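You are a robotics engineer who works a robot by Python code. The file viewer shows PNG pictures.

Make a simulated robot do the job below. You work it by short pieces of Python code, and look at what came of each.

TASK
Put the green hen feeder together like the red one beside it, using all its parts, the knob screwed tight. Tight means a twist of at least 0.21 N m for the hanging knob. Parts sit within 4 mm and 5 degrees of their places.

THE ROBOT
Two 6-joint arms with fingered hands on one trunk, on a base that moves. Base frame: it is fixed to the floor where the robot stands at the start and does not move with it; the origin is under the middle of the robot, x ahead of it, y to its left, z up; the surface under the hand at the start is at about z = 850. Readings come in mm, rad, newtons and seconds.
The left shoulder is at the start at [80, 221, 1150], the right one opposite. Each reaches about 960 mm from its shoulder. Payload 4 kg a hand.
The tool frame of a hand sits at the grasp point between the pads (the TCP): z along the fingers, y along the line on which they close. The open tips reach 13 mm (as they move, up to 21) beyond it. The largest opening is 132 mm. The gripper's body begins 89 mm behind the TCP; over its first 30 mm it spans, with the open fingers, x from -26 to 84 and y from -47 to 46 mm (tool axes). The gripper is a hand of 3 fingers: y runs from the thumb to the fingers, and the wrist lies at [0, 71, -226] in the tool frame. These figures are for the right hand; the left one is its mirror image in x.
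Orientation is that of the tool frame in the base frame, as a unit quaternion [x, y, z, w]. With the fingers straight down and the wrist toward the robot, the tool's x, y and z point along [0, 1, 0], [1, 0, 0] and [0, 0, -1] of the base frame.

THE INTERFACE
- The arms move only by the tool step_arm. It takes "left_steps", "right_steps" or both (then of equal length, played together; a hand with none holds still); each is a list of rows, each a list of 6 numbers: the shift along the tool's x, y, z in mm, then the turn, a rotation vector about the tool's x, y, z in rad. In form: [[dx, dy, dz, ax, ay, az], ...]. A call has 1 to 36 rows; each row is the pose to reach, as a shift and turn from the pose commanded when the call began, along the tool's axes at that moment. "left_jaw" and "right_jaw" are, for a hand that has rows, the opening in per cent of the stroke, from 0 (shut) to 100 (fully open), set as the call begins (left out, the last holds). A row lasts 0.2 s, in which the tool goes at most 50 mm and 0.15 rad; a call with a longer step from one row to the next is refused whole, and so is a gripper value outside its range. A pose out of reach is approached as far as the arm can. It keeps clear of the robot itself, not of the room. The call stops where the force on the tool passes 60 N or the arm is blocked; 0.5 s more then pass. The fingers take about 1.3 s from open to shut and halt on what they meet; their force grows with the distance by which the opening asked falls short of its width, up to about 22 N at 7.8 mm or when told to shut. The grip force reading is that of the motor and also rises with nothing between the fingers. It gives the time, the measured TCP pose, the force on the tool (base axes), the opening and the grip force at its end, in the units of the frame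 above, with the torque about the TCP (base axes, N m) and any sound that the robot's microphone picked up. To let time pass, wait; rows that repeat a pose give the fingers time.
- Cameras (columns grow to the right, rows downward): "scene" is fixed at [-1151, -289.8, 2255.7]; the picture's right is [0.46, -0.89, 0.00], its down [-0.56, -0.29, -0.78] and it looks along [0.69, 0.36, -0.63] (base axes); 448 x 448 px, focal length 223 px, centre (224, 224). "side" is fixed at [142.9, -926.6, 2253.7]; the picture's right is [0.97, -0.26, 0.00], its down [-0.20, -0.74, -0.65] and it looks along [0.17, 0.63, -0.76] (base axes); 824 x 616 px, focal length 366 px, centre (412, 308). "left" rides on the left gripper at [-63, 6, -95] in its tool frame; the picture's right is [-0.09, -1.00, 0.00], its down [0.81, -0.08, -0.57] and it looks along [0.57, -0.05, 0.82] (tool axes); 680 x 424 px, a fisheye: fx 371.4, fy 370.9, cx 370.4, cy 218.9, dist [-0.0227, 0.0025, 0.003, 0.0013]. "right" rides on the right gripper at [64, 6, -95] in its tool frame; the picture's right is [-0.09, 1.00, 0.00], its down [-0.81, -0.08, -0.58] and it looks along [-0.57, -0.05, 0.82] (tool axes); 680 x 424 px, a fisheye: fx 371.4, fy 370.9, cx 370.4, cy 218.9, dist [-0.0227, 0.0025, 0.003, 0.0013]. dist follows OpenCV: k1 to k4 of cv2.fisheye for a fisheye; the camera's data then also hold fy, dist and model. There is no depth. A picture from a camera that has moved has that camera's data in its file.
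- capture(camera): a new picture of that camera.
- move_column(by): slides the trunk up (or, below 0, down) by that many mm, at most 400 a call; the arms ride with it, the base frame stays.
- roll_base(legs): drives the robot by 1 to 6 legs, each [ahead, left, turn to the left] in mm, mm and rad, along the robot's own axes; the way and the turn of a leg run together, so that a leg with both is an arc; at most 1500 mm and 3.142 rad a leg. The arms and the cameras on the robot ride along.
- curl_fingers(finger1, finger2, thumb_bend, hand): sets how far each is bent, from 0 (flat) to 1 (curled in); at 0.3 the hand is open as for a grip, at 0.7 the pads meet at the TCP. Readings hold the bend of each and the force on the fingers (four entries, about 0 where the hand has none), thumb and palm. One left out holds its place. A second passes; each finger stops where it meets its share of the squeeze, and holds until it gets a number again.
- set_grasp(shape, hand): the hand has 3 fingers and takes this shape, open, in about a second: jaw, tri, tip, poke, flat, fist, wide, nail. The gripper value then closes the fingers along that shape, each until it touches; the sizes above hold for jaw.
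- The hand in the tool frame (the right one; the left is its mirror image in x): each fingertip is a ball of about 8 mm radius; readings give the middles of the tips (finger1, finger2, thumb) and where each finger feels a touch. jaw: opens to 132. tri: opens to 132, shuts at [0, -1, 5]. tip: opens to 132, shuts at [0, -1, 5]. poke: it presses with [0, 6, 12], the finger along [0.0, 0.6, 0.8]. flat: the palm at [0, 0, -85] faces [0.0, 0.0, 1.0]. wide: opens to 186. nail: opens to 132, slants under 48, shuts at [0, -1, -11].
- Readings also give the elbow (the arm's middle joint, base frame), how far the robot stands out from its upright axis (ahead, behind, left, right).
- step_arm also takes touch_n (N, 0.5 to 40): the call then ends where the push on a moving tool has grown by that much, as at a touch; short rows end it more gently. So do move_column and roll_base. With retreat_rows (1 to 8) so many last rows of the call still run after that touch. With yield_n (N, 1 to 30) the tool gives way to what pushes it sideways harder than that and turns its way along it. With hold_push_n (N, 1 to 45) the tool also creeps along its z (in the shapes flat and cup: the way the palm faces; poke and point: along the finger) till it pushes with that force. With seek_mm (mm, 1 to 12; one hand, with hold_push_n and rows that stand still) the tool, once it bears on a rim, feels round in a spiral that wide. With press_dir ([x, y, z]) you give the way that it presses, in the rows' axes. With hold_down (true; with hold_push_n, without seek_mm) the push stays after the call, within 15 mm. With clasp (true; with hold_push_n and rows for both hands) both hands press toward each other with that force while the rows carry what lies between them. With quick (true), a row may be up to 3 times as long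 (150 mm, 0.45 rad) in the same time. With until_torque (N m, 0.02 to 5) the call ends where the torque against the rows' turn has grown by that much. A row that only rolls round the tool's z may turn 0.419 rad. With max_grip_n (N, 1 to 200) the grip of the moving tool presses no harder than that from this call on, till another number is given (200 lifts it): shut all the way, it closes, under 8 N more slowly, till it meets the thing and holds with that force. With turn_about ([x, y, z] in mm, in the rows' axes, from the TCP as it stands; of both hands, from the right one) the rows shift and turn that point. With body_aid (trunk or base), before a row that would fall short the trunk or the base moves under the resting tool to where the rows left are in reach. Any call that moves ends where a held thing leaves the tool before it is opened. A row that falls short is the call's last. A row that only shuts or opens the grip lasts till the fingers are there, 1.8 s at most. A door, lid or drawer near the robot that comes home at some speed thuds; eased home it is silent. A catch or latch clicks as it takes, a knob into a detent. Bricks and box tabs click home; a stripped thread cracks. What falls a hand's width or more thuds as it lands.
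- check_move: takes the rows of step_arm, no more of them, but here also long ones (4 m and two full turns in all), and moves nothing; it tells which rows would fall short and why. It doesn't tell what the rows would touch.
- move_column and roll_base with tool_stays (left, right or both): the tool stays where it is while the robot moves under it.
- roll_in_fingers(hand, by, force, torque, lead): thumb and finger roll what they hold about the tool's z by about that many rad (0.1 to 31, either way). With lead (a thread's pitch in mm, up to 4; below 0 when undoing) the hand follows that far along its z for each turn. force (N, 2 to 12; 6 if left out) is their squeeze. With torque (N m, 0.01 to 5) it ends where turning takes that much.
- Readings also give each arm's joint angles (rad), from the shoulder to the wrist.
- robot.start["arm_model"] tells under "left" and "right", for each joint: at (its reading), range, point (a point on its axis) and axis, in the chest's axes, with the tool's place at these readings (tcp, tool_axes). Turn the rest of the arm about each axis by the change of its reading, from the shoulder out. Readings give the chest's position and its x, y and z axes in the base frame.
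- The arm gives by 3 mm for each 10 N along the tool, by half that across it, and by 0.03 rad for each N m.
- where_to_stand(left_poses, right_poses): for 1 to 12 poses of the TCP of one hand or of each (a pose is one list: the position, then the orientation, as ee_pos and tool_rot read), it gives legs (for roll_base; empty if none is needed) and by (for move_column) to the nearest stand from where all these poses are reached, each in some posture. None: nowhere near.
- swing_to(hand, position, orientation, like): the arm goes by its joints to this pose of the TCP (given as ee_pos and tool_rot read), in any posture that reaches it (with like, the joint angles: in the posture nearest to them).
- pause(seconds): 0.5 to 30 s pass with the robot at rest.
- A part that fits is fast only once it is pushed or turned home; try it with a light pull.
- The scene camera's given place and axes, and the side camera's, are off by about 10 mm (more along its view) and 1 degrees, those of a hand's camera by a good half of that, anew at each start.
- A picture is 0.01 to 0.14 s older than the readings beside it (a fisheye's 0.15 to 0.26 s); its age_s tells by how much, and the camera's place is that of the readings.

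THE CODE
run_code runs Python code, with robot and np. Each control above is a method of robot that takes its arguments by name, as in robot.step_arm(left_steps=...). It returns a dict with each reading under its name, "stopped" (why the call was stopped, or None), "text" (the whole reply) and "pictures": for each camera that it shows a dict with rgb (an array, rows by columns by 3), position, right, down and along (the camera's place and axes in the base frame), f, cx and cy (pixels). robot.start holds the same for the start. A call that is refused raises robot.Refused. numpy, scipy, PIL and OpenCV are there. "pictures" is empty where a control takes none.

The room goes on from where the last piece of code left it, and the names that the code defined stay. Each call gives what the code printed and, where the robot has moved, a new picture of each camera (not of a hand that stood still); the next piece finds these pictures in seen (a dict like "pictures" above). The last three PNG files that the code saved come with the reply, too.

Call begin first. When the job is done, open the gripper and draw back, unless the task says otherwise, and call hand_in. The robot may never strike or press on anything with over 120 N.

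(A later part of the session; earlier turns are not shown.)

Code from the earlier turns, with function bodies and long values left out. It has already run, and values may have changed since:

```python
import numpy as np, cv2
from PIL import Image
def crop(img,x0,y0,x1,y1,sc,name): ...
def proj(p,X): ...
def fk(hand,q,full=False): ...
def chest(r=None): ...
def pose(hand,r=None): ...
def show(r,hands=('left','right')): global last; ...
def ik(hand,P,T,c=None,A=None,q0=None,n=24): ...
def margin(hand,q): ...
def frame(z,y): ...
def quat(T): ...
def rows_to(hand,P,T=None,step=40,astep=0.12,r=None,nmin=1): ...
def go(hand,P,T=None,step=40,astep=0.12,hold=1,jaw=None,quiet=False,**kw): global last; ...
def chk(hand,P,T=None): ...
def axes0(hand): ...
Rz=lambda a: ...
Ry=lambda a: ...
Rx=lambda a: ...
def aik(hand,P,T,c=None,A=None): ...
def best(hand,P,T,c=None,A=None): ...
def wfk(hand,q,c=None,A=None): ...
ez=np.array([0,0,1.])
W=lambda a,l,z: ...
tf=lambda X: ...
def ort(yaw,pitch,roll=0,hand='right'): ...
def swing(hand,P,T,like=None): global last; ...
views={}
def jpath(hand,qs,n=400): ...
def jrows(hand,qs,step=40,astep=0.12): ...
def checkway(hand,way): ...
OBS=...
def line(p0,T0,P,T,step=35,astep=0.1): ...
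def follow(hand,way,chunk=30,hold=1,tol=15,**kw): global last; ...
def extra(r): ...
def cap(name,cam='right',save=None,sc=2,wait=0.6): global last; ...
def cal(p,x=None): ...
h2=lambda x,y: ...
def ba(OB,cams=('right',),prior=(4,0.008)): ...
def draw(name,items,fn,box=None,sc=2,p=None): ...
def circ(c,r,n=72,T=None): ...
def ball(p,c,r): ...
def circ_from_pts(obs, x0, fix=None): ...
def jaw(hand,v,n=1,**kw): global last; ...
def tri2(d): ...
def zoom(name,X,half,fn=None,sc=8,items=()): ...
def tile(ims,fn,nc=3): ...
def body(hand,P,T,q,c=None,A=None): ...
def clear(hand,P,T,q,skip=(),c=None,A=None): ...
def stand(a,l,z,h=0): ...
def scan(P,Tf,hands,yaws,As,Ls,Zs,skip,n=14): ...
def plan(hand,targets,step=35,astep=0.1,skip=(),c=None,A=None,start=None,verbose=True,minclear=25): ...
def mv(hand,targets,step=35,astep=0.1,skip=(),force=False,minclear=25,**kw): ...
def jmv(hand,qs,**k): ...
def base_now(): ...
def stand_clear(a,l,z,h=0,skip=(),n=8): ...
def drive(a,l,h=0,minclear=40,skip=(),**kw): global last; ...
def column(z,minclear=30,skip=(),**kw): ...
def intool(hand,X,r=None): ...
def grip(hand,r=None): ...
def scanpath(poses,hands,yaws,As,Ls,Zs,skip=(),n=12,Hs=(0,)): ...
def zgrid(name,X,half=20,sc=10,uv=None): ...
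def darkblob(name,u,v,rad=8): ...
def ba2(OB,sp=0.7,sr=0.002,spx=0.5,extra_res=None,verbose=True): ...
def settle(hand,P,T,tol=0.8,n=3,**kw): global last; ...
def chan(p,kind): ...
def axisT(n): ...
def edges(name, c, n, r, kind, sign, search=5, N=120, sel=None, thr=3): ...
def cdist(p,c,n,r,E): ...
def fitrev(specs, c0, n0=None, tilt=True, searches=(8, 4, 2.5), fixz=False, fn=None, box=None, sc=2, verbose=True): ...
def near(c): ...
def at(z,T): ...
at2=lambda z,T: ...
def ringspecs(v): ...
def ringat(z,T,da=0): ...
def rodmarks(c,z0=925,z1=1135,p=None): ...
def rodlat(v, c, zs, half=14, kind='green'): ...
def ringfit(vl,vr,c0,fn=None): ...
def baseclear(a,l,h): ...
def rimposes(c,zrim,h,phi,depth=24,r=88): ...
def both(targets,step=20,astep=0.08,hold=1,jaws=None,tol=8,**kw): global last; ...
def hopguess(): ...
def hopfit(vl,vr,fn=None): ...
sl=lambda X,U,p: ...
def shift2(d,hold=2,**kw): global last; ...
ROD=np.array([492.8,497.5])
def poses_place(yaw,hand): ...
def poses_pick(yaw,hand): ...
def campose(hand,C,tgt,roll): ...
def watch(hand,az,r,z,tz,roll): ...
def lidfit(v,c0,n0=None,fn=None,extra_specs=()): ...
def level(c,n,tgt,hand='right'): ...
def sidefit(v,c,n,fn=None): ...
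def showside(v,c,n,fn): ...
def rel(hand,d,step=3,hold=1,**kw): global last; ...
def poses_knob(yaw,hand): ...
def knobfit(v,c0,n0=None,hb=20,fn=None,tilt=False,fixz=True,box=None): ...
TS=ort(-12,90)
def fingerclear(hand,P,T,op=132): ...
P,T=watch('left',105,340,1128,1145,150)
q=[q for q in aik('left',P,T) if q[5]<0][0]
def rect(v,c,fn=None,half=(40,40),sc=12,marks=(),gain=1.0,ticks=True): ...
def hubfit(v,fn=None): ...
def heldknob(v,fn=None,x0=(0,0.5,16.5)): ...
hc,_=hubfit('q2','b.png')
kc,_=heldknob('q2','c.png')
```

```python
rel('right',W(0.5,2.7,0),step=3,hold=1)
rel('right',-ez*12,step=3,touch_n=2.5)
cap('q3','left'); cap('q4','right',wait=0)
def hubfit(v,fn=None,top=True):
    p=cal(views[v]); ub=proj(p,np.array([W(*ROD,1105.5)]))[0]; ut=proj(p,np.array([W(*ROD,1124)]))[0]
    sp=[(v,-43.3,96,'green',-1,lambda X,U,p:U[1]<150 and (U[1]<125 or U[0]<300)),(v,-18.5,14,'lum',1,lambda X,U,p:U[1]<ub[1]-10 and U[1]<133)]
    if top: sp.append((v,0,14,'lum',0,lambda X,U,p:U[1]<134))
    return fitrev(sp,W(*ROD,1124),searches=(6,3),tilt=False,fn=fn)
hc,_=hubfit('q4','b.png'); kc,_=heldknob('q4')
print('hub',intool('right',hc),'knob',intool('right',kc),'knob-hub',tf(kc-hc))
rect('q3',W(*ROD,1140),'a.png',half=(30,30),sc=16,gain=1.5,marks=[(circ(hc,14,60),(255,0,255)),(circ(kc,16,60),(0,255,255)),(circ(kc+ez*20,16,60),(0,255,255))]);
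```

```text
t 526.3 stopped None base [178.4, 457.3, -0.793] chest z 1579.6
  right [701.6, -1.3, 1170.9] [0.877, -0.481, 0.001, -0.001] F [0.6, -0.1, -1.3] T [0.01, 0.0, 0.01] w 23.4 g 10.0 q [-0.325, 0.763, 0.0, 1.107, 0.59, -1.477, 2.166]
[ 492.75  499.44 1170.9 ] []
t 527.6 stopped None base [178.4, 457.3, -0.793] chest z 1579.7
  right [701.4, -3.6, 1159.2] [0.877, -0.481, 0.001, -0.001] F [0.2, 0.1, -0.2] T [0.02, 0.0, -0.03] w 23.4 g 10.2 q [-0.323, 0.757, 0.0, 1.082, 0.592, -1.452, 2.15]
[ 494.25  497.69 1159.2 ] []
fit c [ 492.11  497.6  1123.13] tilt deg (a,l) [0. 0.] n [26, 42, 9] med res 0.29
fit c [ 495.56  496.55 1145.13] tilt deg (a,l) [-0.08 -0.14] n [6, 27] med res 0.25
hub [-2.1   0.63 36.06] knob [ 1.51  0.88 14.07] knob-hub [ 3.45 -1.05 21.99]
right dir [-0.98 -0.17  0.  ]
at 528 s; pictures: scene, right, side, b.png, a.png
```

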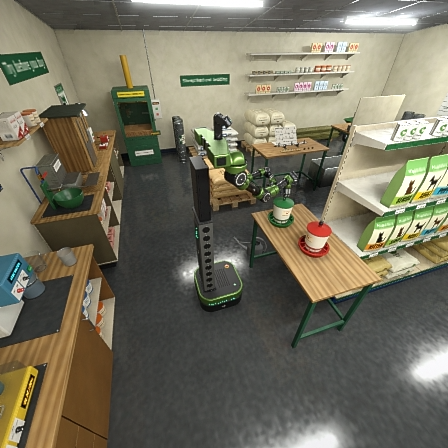

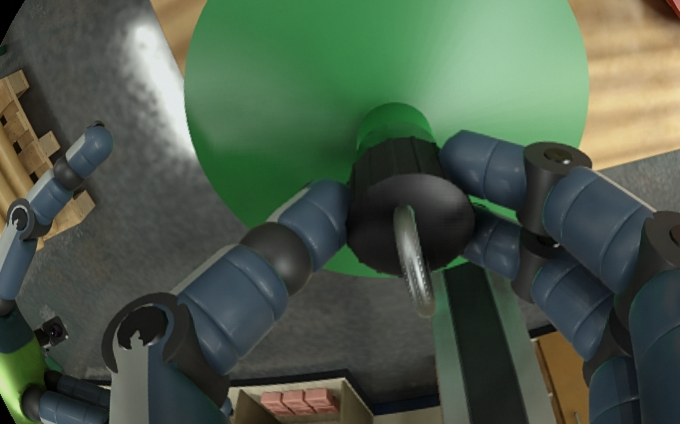

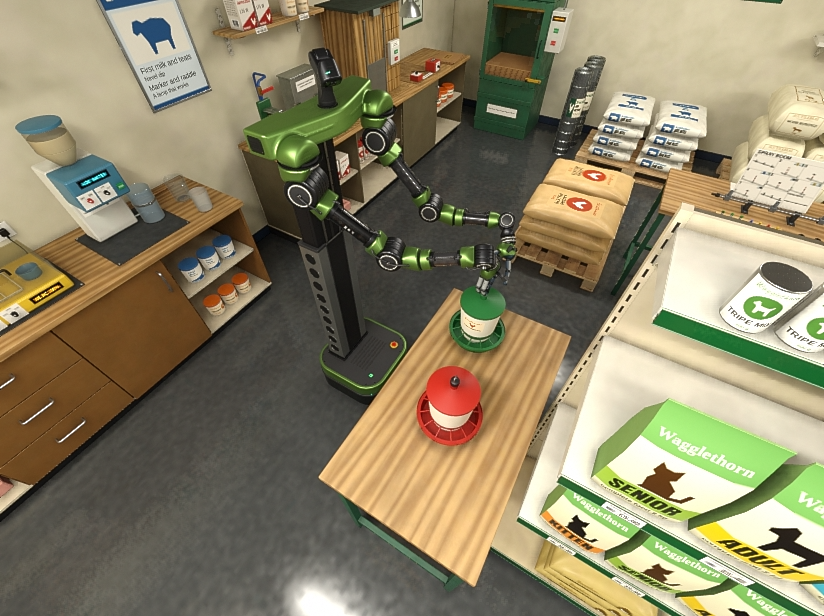

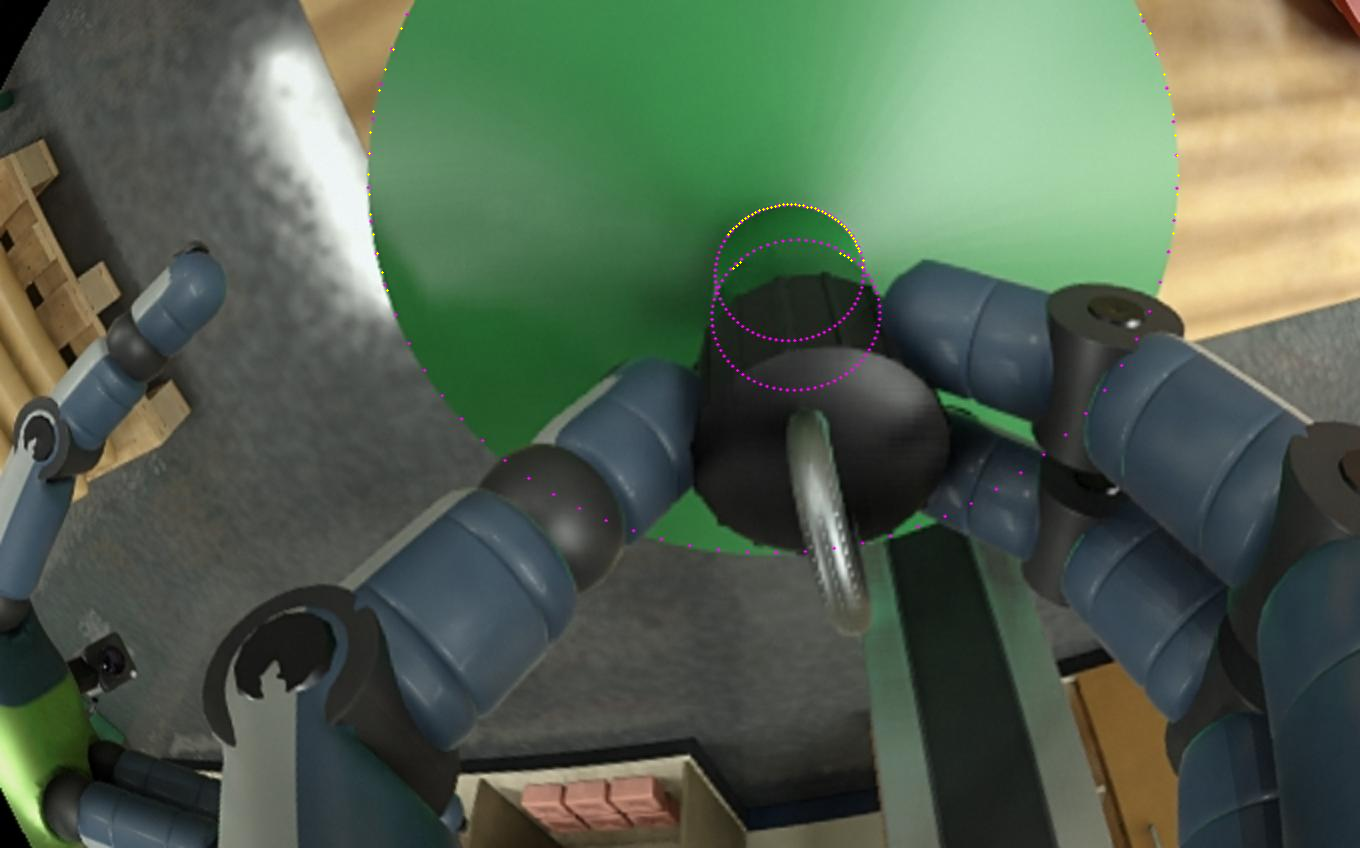

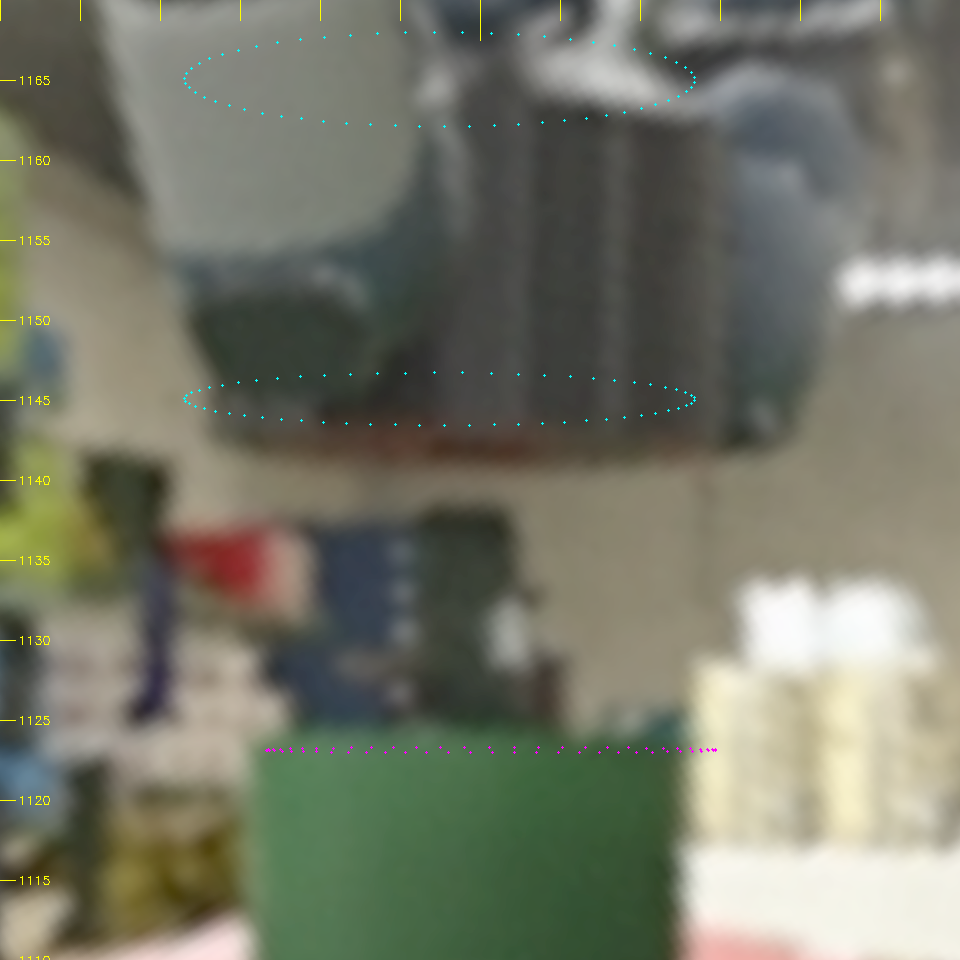

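```python
P,T=pose('right'); d=T.T@W(0.5,0.3,0)
rows=[[d[0],d[1],float(z),0,0,0] for z in np.r_[0.5,np.arange(1,15,0.75)]]
r=robot.step_arm(right_steps=rows,touch_n=2.0); last=r; show(r,('right',)); print(extra(r))
cap('q5','left'); cap('q6','right',wait=0); grip('right'); print(tf(pose('right')[0]))
rect('q5',W(*ROD,1140),'a.png',half=(30,30),sc=16,gain=1.5);
```

```text
t 532.5 stopped stopped in row 19 (right hand): the force on the tool changed by as much as was asked; the commanded pose now lies on the row's line, as far along as the tool got base [178.4, 457.3, -0.793] chest z 1579.6
  right [701.5, -2.8, 1146.5] [0.877, -0.481, 0.001, 0.0] F [-1.4, 0.1, -0.8] T [-0.03, 0.05, 0.01] w 23.8 g 10.2 q [-0.325, 0.754, 0.0, 1.051, 0.593, -1.424, 2.131]
["right joints allow a turn about the tool's z of: [0.698, -0.873]", "stopped in row 19 (right hand): the force on the tool changed by as much as was asked; the commanded pose now lies on the row's line, as far along as the tool got"]
right w 23.8 g 10.3 tips [[12.2, 17.1, 4.3], [-12.6, 19.4, 5.0], [-0.1, -21.1, 4.0]] ff [3.6, 6.6, 0.0, 0.1, 8.6, 0.0] touch [[8.0, 11.6, 4.9], [-9.7, 13.6, 5.5], [-0.6, -13.7, 3.7]] F [-1.01, -0.17, -0.96] T [0.01, -0.01, -0.03]
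[ 493.82  498.39 1146.4 ]
right dir [-0.98 -0.18  0.  ]
at 533 s; pictures: scene, right, side, a.png
```

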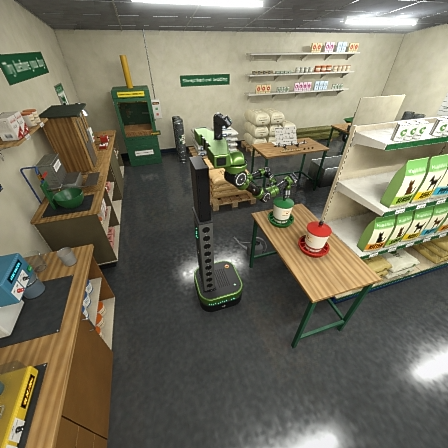

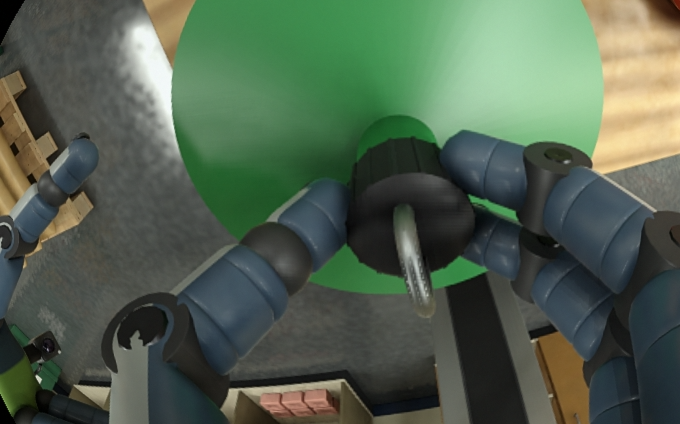

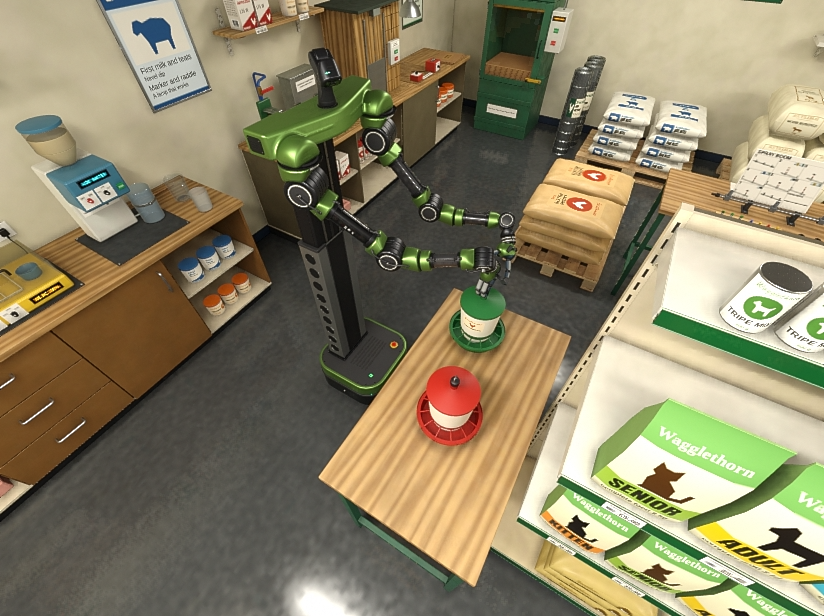

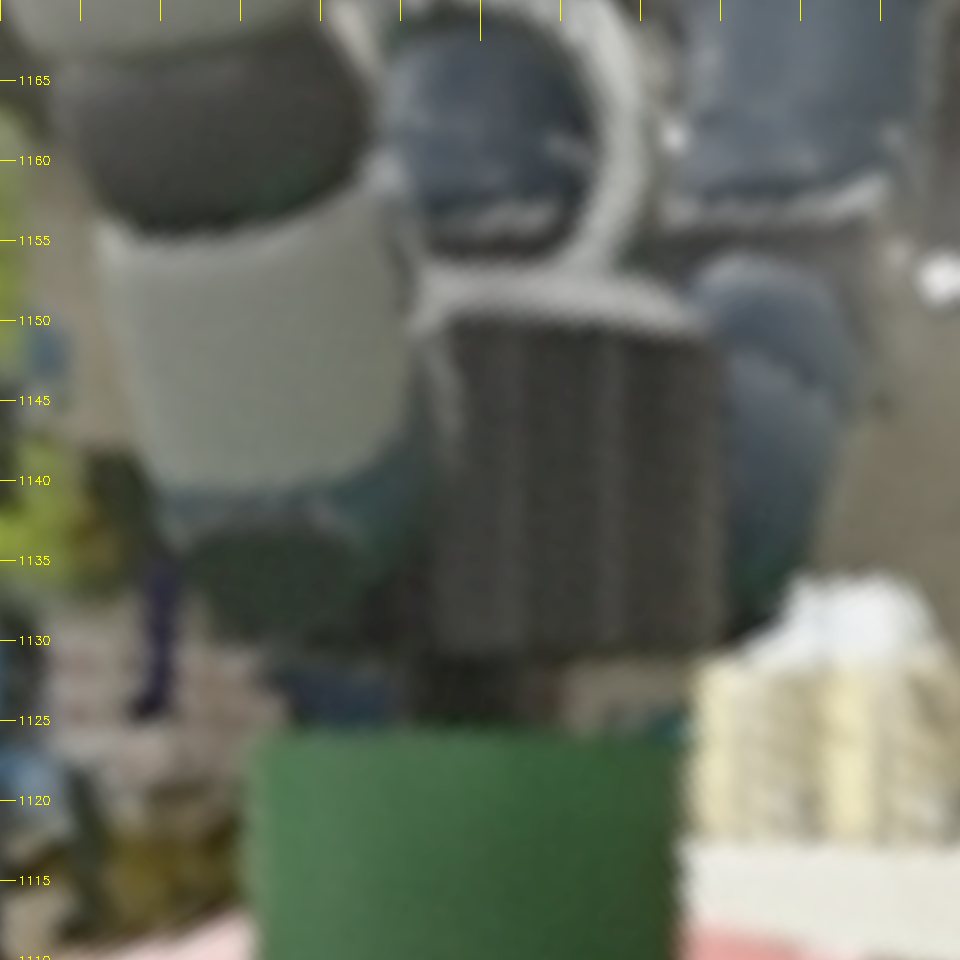

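```python
P,T=pose('right'); d=T.T@np.array([-0.2,0,0])
rows=[[d[0],d[1],float(z),0,0,0] for z in np.arange(0.4,4.1,0.4)]
r=robot.step_arm(right_steps=rows+[rows[-1]],touch_n=3.0); last=r; show(r,('right',)); print(extra(r))
cap('q7','left'); cap('q8','right',wait=0); grip('right'); print(tf(pose('right')[0]))
rect('q7',W(*ROD,1140),'a.png',half=(30,30),sc=16,gain=1.5);
```

```text
t 535.0 stopped stopped in row 7 (right hand): the force on the tool changed by as much as was asked; the commanded pose now lies on the row's line, as far along as the tool got base [178.4, 457.3, -0.793] chest z 1579.6
  right [701.6, -2.8, 1146.2] [0.877, -0.481, 0.0, 0.0] F [-1.1, -0.1, 0.0] T [0.0, 0.03, 0.0] w 23.7 g 9.8 q [-0.325, 0.757, 0.0, 1.044, 0.593, -1.422, 2.131]
["right joints allow a turn about the tool's z of: [0.698, -0.873]", "stopped in row 7 (right hand): the force on the tool changed by as much as was asked; the commanded pose now lies on the row's line, as far along as the tool got"]
right w 23.7 g 10.0 tips [[12.2, 17.1, 4.3], [-12.3, 20.5, 4.7], [-0.1, -21.1, 4.0]] ff [3.8, 6.7, 0.0, 0.0, 8.9, 0.0] touch [[7.6, 12.4, 4.9], [-10.0, 13.9, 4.5], [-0.4, -14.9, 3.8]] F [-1.3, 0.08, 0.38] T [0.01, 0.01, 0.0]
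[ 493.82  498.39 1146.2 ]
right dir [-0.98 -0.18  0.  ]
at 536 s; pictures: scene, side, a.png
```

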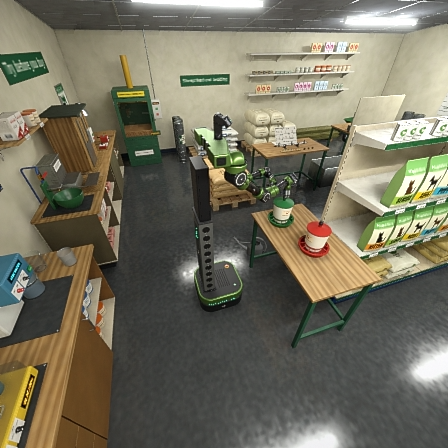

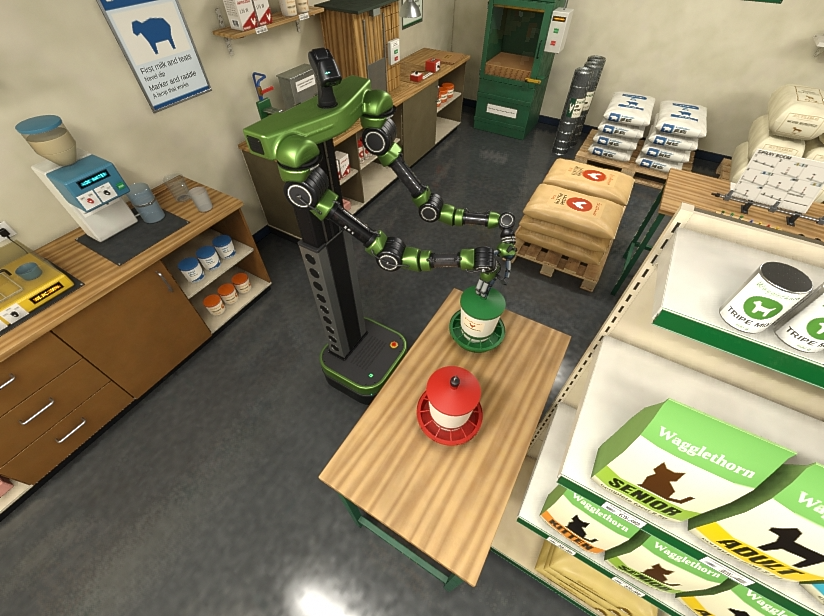

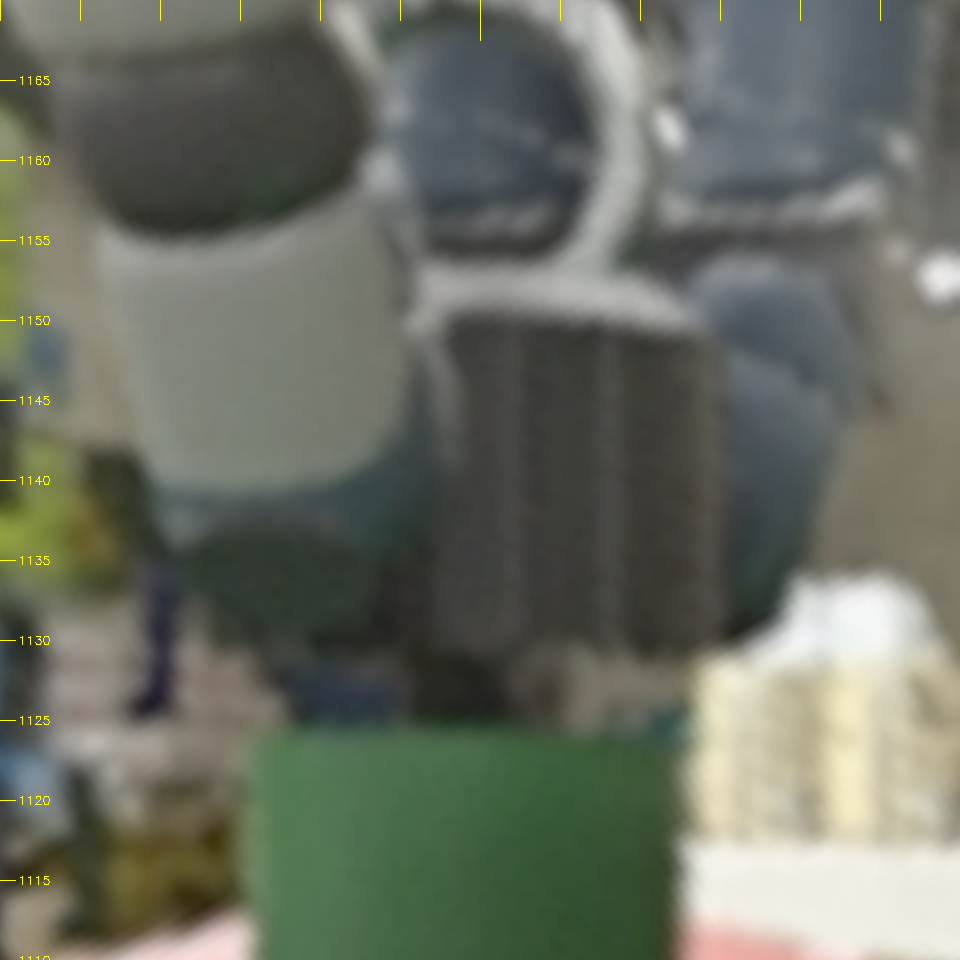

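```python
last=robot.step_arm(right_steps=[[0,0,0.4,0,0,0]]*2)
r=robot.roll_in_fingers(hand='right',by=3.14,force=5,torque=0.1,lead=1.25); last=r
print(r['text'])
cap('s1','left'); cap('s2','right',wait=0); grip('right'); print(tf(pose('right')[0]))
rect('s1',W(*ROD,1145),'a.png',half=(36,36),sc=13,gain=1.5);
```

```text
t: 568.8
left_ee_pos: [777.0, 104.3, 1135.4]
left_tool_rot: [-0.453, 0.719, -0.035, -0.526]
left_wrist_force: [0.0, -0.3, 0.4]
left_mean force: [-0.01, -0.09, 0.01]
left_ft_torque: [-0.03, 0.03, 0.03]
left_gripper_width: 131.7
left_grip_force: 0.1
left_shape: jaw
left_bend: [0.3, 0.3, 0.26]
left_finger forces: [0.0, 0.1, 0.0, 0.1, 0.0, 0.0]
left_fingertips: [[-11.9, 74.1, 5.8], [12.1, 73.9, 5.1], [0.2, -75.5, 5.5]]
left_joint angles: [0.269, 0.55, 0.0, 1.1, 0.855, -1.321, -2.789]
left_elbow: [591.4, 439.3, 1278.6]
right_ee_pos: [700.7, -0.3, 1145.5]
right_tool_rot: [0.783, -0.622, -0.003, 0.003]
right_wrist_force: [0.2, 0.0, 1.1]
right_mean force: [-0.06, -0.2, 0.09]
right_ft_torque: [0.0, -0.04, -0.02]
right_gripper_width: 32.0
right_grip_force: 0.0
right_shape: tip
right_bend: [0.6, 0.6, 0.6]
right_finger forces: [0.0, 0.0, 0.0, 0.1, 0.0, 0.0]
right_fingertips: [[11.7, 24.4, 6.2], [-11.9, 23.7, 4.7], [-0.1, -25.6, 4.5]]
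right_joint angles: [-0.354, 0.693, 0.0, 1.161, 0.421, -1.3, 2.475]
right_elbow: [322.3, 129.6, 1316.1]
trunk travel left (down, up): [-832.0, 8.0]
robot x, y, heading: [178.4, 457.3, -0.793]
stands out: [769.0, 290.0, 440.0, 311.0]
chest position: [185.6, 455.4, 1579.4]
chest axes: [[0.7014, -0.7128, -0.0035], [0.7128, 0.7014, -0.001], [0.0031, -0.0018, 1.0]]
fingers rolled: 3.142
strokes: 4
right w 32.0 g 0.1 tips [[11.7, 24.4, 6.2], [-11.9, 23.7, 4.7], [-0.1, -25.6, 4.5]] ff [0.1, 0.0, 0.0, 0.1, 0.0, 0.0] touch None F [-0.67, 0.35, -0.25] T [0.0, -0.01, 0.0]
[ 491.4  499.5 1145.5]
right dir [-0.98 -0.17  0.  ]
at 569 s; pictures: scene, right, side, a.png
```

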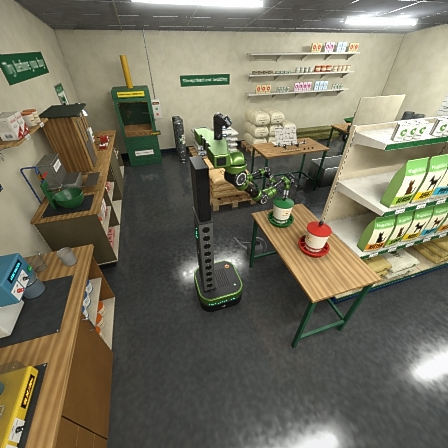

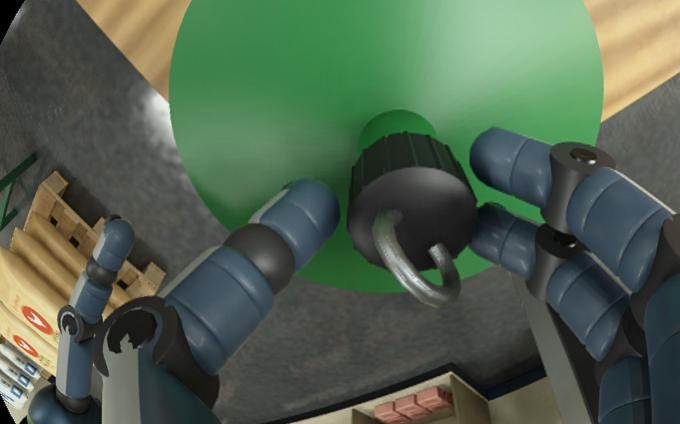

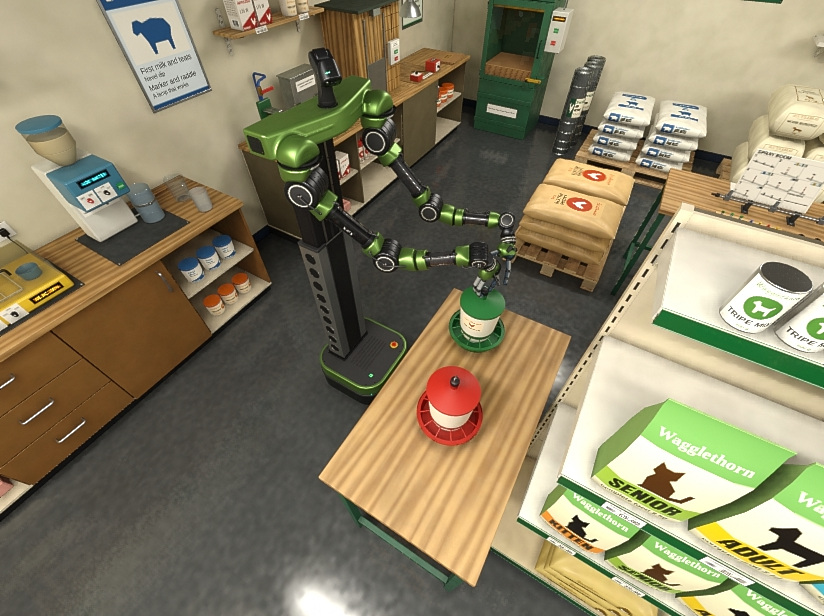

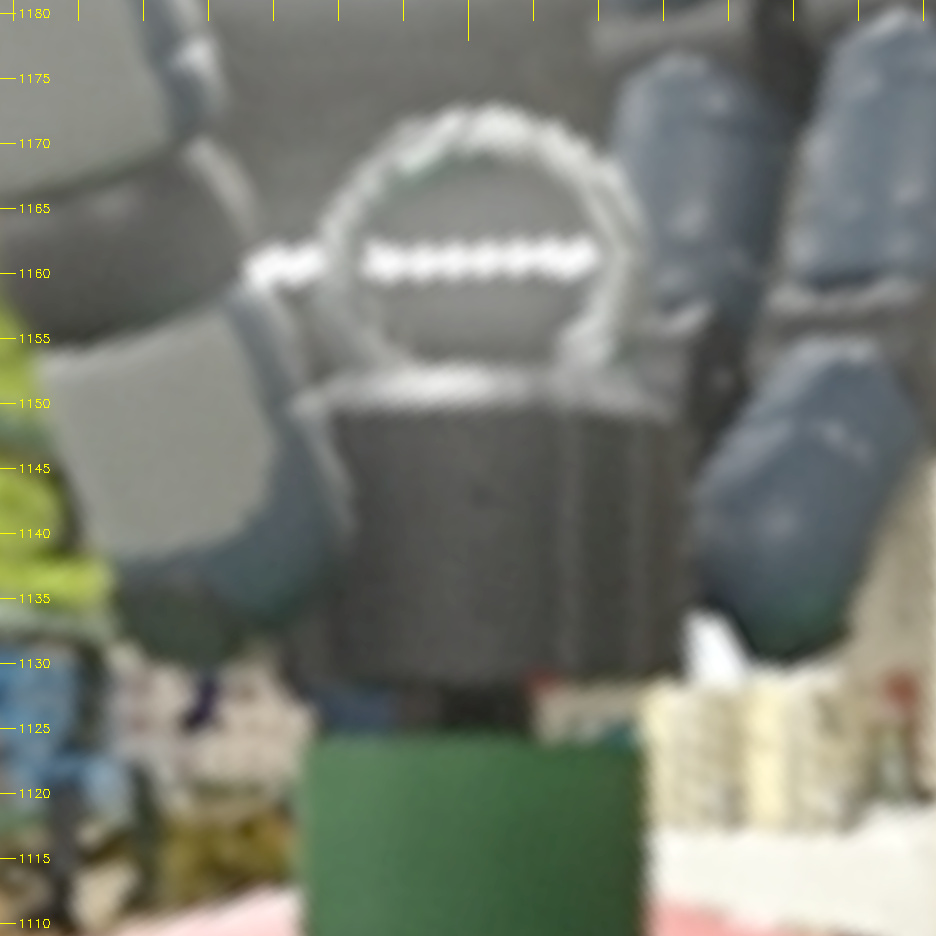

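```python
def panlook(names,fn):
    Image.fromarray(np.hstack([cv2.resize(views[n_]['rgb'][0:110,560:680],None,fx=4,fy=4,interpolation=cv2.INTER_CUBIC) for n_ in names])).save(fn)
def rollinfo(r):
    t=r['text'].split('\n'); i=[k for k,l in enumerate(t) if l.startswith('chest axes')][0]
    print(r['stopped'],t[0],t[i+1:], 'tcp',tf(pose('right')[0]),'q',r['right_joint angles'],'w',r['right_gripper_width'])
r=robot.roll_in_fingers(hand='right',by=6.28,force=5,torque=0.1,lead=1.25); last=r; rollinfo(r)
cap('s3','left'); cap('s4','right',wait=0); grip('right')
rect('s3',W(*ROD,1145),'a.png',half=(36,36),sc=13,gain=1.5); panlook(['q7','s1','s3'],'b.png')
```

```text
None t: 632.0 ['fingers rolled: 6.283', 'strokes: 8'] tcp [ 484.12  500.08 1142.1 ] q [-0.353, 0.672, 0.0, 1.189, 0.431, -1.309, 2.478] w 33.0
right w 33.0 g 0.1 tips [[11.7, 24.4, 6.2], [-11.9, 24.9, 4.9], [0.1, -25.8, 4.3]] ff [0.0, 0.0, 0.0, 0.1, 0.0, 0.0] touch None F [0.35, -0.05, -0.24] T [-0.01, 0.01, -0.01]
right dir [-0.98 -0.17  0.  ]
at 633 s; pictures: scene, right, side, a.png, b.png
```

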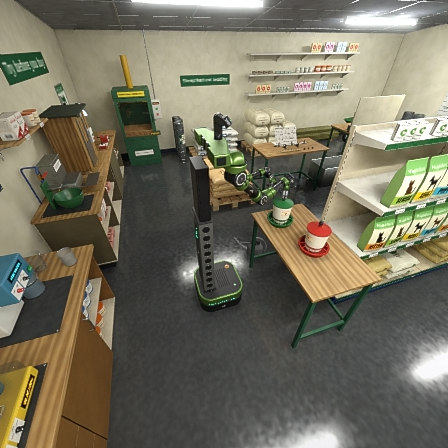

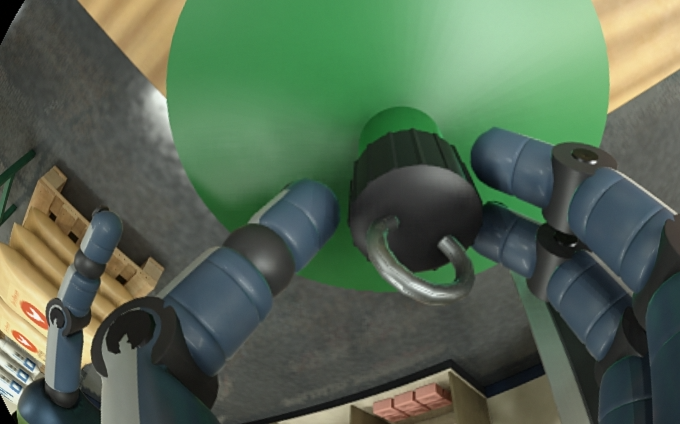

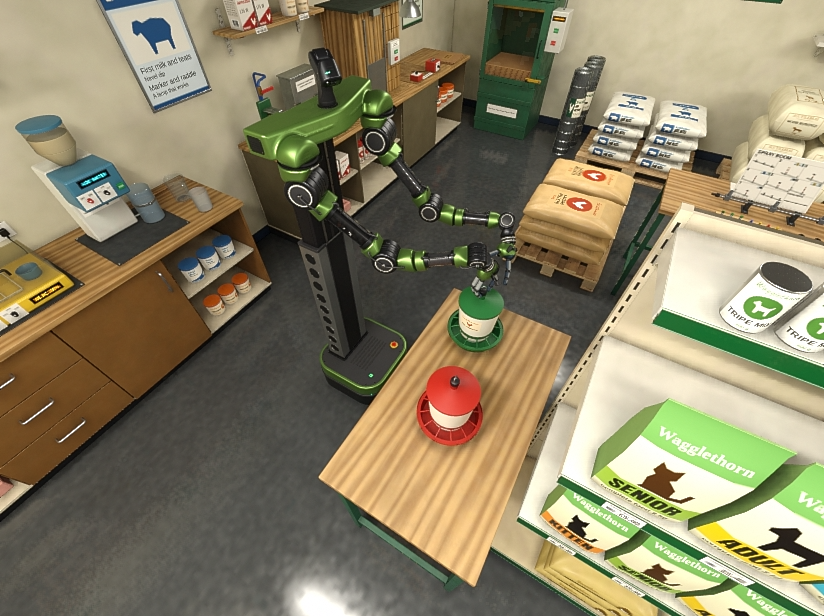

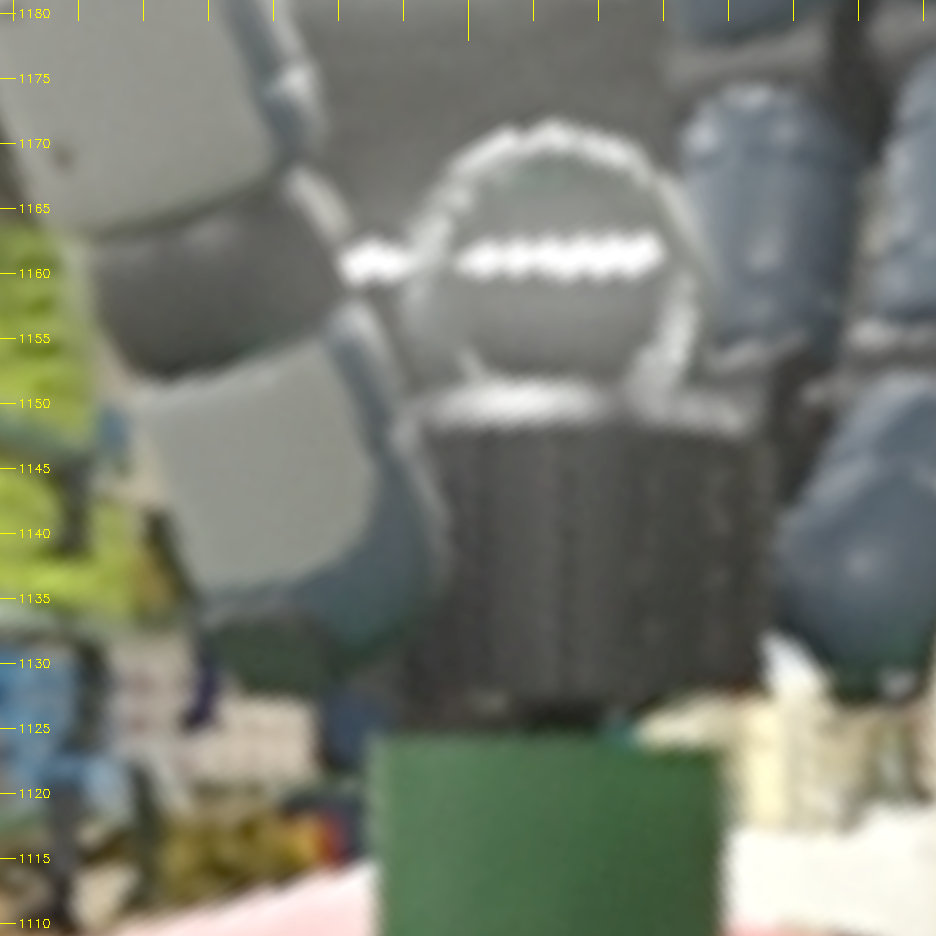

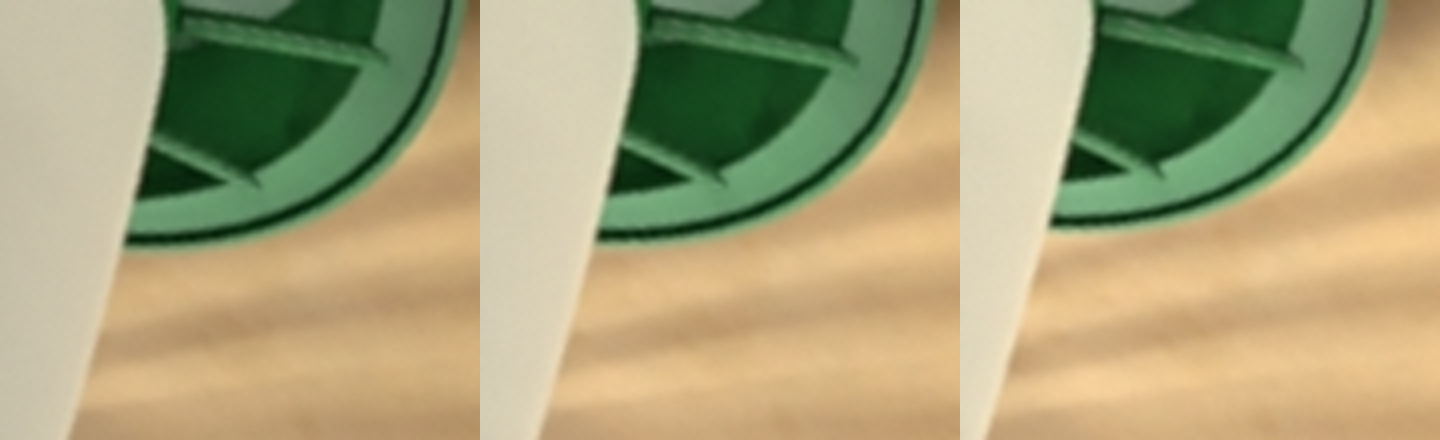

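```python
hc,_=fitrev([('s4',-43.3,96,'green',-1,lambda X,U,p:(U[1]<150 and (U[1]<125 or U[0]<300)) or (U[1]>280 and 330<U[0]<390)),('s4',-18.5,14,'lum',1,lambda X,U,p:U[1]<128)],W(485,499,1124),searches=(8,3),tilt=False,fn='b.png')
print('hub in tool',intool('right',hc))
AX=tf(hc)[:2]; print(AX)
for k in('green','rod','pan','collar'): OBS[k]=(AX[0],AX[1])+OBS[k][2:]
lidz=lambda r:1081+0.299*(96-r)
def presspose(az,pitch,roll,op=30,r=66,up=0):
    T=ort(az-180,pitch,roll,'left'); y=op/2+8
    tips=np.array([[12,y,5],[-12,y,5],[0,-y,4.5]]); u=W(np.cos(np.radians(az)),np.sin(np.radians(az)),0)
    P=W(*AX,0)+u*(r+8); Xs=P+tips@T.T; rr=np.linalg.norm((Xs-W(*AX,0))[:,:2],axis=1); gap=Xs[:,2]-lidz(rr)-8
    P=P+ez*(up-gap.min()); return P,T,rr,gap-gap.min()
for az in (140,155,170):
  for pitch in (30,45):
    for roll in (150,165,180,195):
        P,T,rr,g=presspose(az,pitch,roll); qs=[q for q in aik('left',P,T) if q[5]<0]
        if qs: print(az,pitch,roll,tf(P).round(),rr.round(),g.round(),qs[0],round(margin('left',qs[0]),2),clear('left',P,T,qs[0]),[tf(x).round() for x in wfk('left',qs[0])[2][5:6]])
```

```text
fit c [ 486.5   495.72 1124.68] tilt deg (a,l) [0. 0.] n [30, 42] med res 0.18
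hub in tool [ 4.46  2.41 17.4 ]
[486.5  495.72]
Traceback (most recent call last):
  File "code117", line 14, in <module>
    P,T,rr,g=presspose(az,pitch,roll); qs=[q for q in aik('left',P,T) if q[5]<0]
                                                      ~~~^^^^^^^^^^^^
  File "code5", line 18, in aik
    p0,T0,pts=Z[hand]; ax=AX[hand]
                          ~~^^^^^^
IndexError: only integers, slices (`:`), ellipsis (`...`), numpy.newaxis (`None`) and integer or boolean arrays are valid indices
at 633 s; pictures: b.png
```

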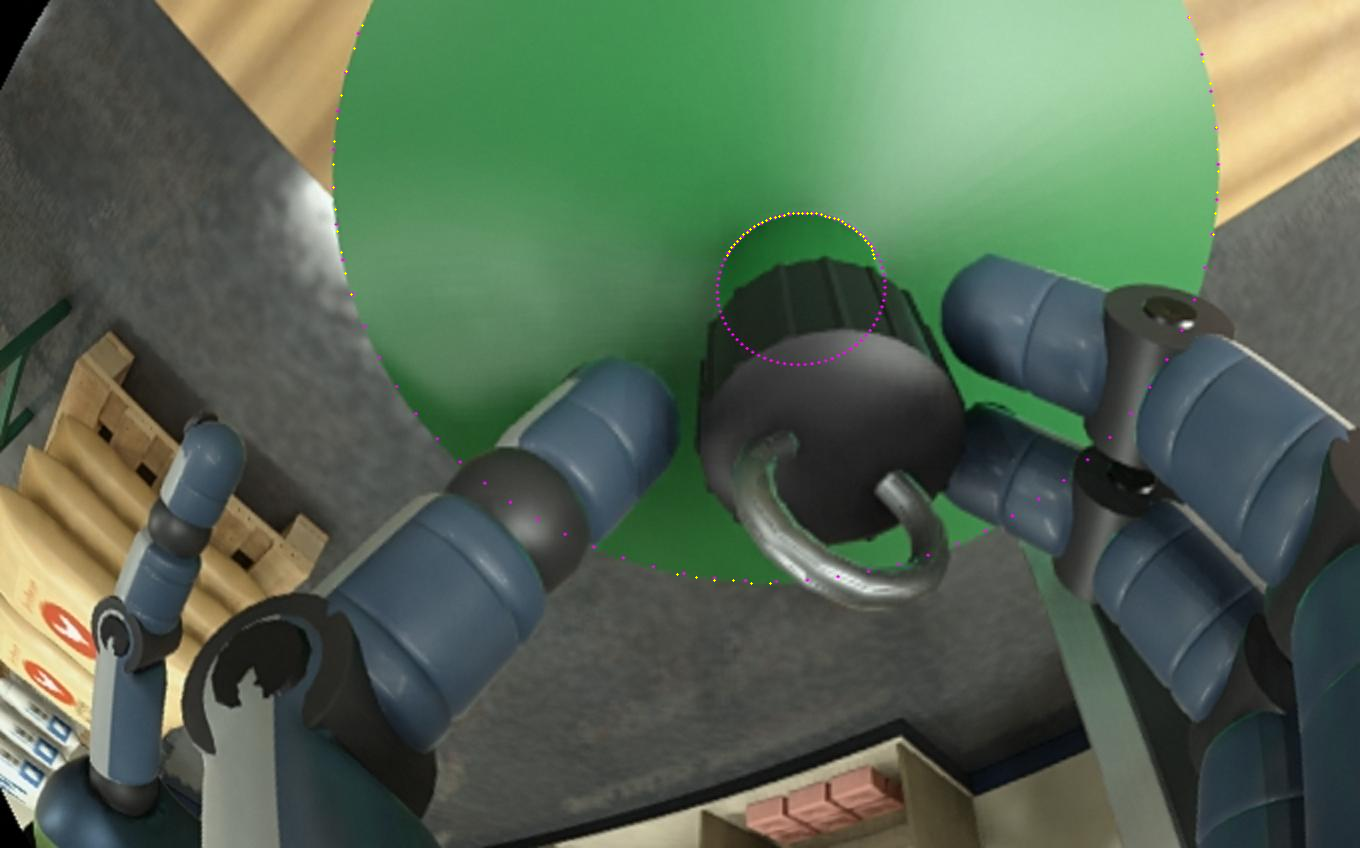

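```python
import linecache
FX=AX.copy()
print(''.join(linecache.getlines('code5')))
```

```text
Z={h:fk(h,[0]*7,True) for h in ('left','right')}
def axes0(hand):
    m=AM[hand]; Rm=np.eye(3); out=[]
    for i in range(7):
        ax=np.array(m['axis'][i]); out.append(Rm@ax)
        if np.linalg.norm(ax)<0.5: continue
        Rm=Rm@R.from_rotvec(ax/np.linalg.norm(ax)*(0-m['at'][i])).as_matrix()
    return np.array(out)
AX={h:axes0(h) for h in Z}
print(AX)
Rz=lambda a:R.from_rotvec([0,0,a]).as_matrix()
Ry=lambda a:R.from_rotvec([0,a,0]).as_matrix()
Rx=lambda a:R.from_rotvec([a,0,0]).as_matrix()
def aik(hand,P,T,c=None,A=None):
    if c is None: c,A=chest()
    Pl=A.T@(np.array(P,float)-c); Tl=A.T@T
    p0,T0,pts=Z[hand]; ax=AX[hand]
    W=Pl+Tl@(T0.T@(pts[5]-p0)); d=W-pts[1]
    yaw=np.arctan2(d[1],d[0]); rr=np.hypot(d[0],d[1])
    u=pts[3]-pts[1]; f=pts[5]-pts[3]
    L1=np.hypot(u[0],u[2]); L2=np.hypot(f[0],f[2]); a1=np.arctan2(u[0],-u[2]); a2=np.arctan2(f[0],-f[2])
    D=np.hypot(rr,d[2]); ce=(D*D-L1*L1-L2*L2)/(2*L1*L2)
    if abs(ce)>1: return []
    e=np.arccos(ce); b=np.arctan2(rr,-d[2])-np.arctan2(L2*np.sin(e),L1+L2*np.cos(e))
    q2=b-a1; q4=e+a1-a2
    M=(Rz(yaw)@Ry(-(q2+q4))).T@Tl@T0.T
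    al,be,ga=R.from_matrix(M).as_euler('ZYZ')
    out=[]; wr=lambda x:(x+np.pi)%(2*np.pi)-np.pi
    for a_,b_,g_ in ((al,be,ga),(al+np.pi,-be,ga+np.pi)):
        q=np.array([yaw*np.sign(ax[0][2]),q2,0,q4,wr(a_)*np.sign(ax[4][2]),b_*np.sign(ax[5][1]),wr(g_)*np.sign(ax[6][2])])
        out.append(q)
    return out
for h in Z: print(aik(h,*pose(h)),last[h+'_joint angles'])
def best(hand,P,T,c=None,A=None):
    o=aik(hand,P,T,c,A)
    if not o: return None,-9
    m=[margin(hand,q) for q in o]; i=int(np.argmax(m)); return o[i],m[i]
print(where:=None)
at 633 s; pictures: none, as the robot has not moved
```

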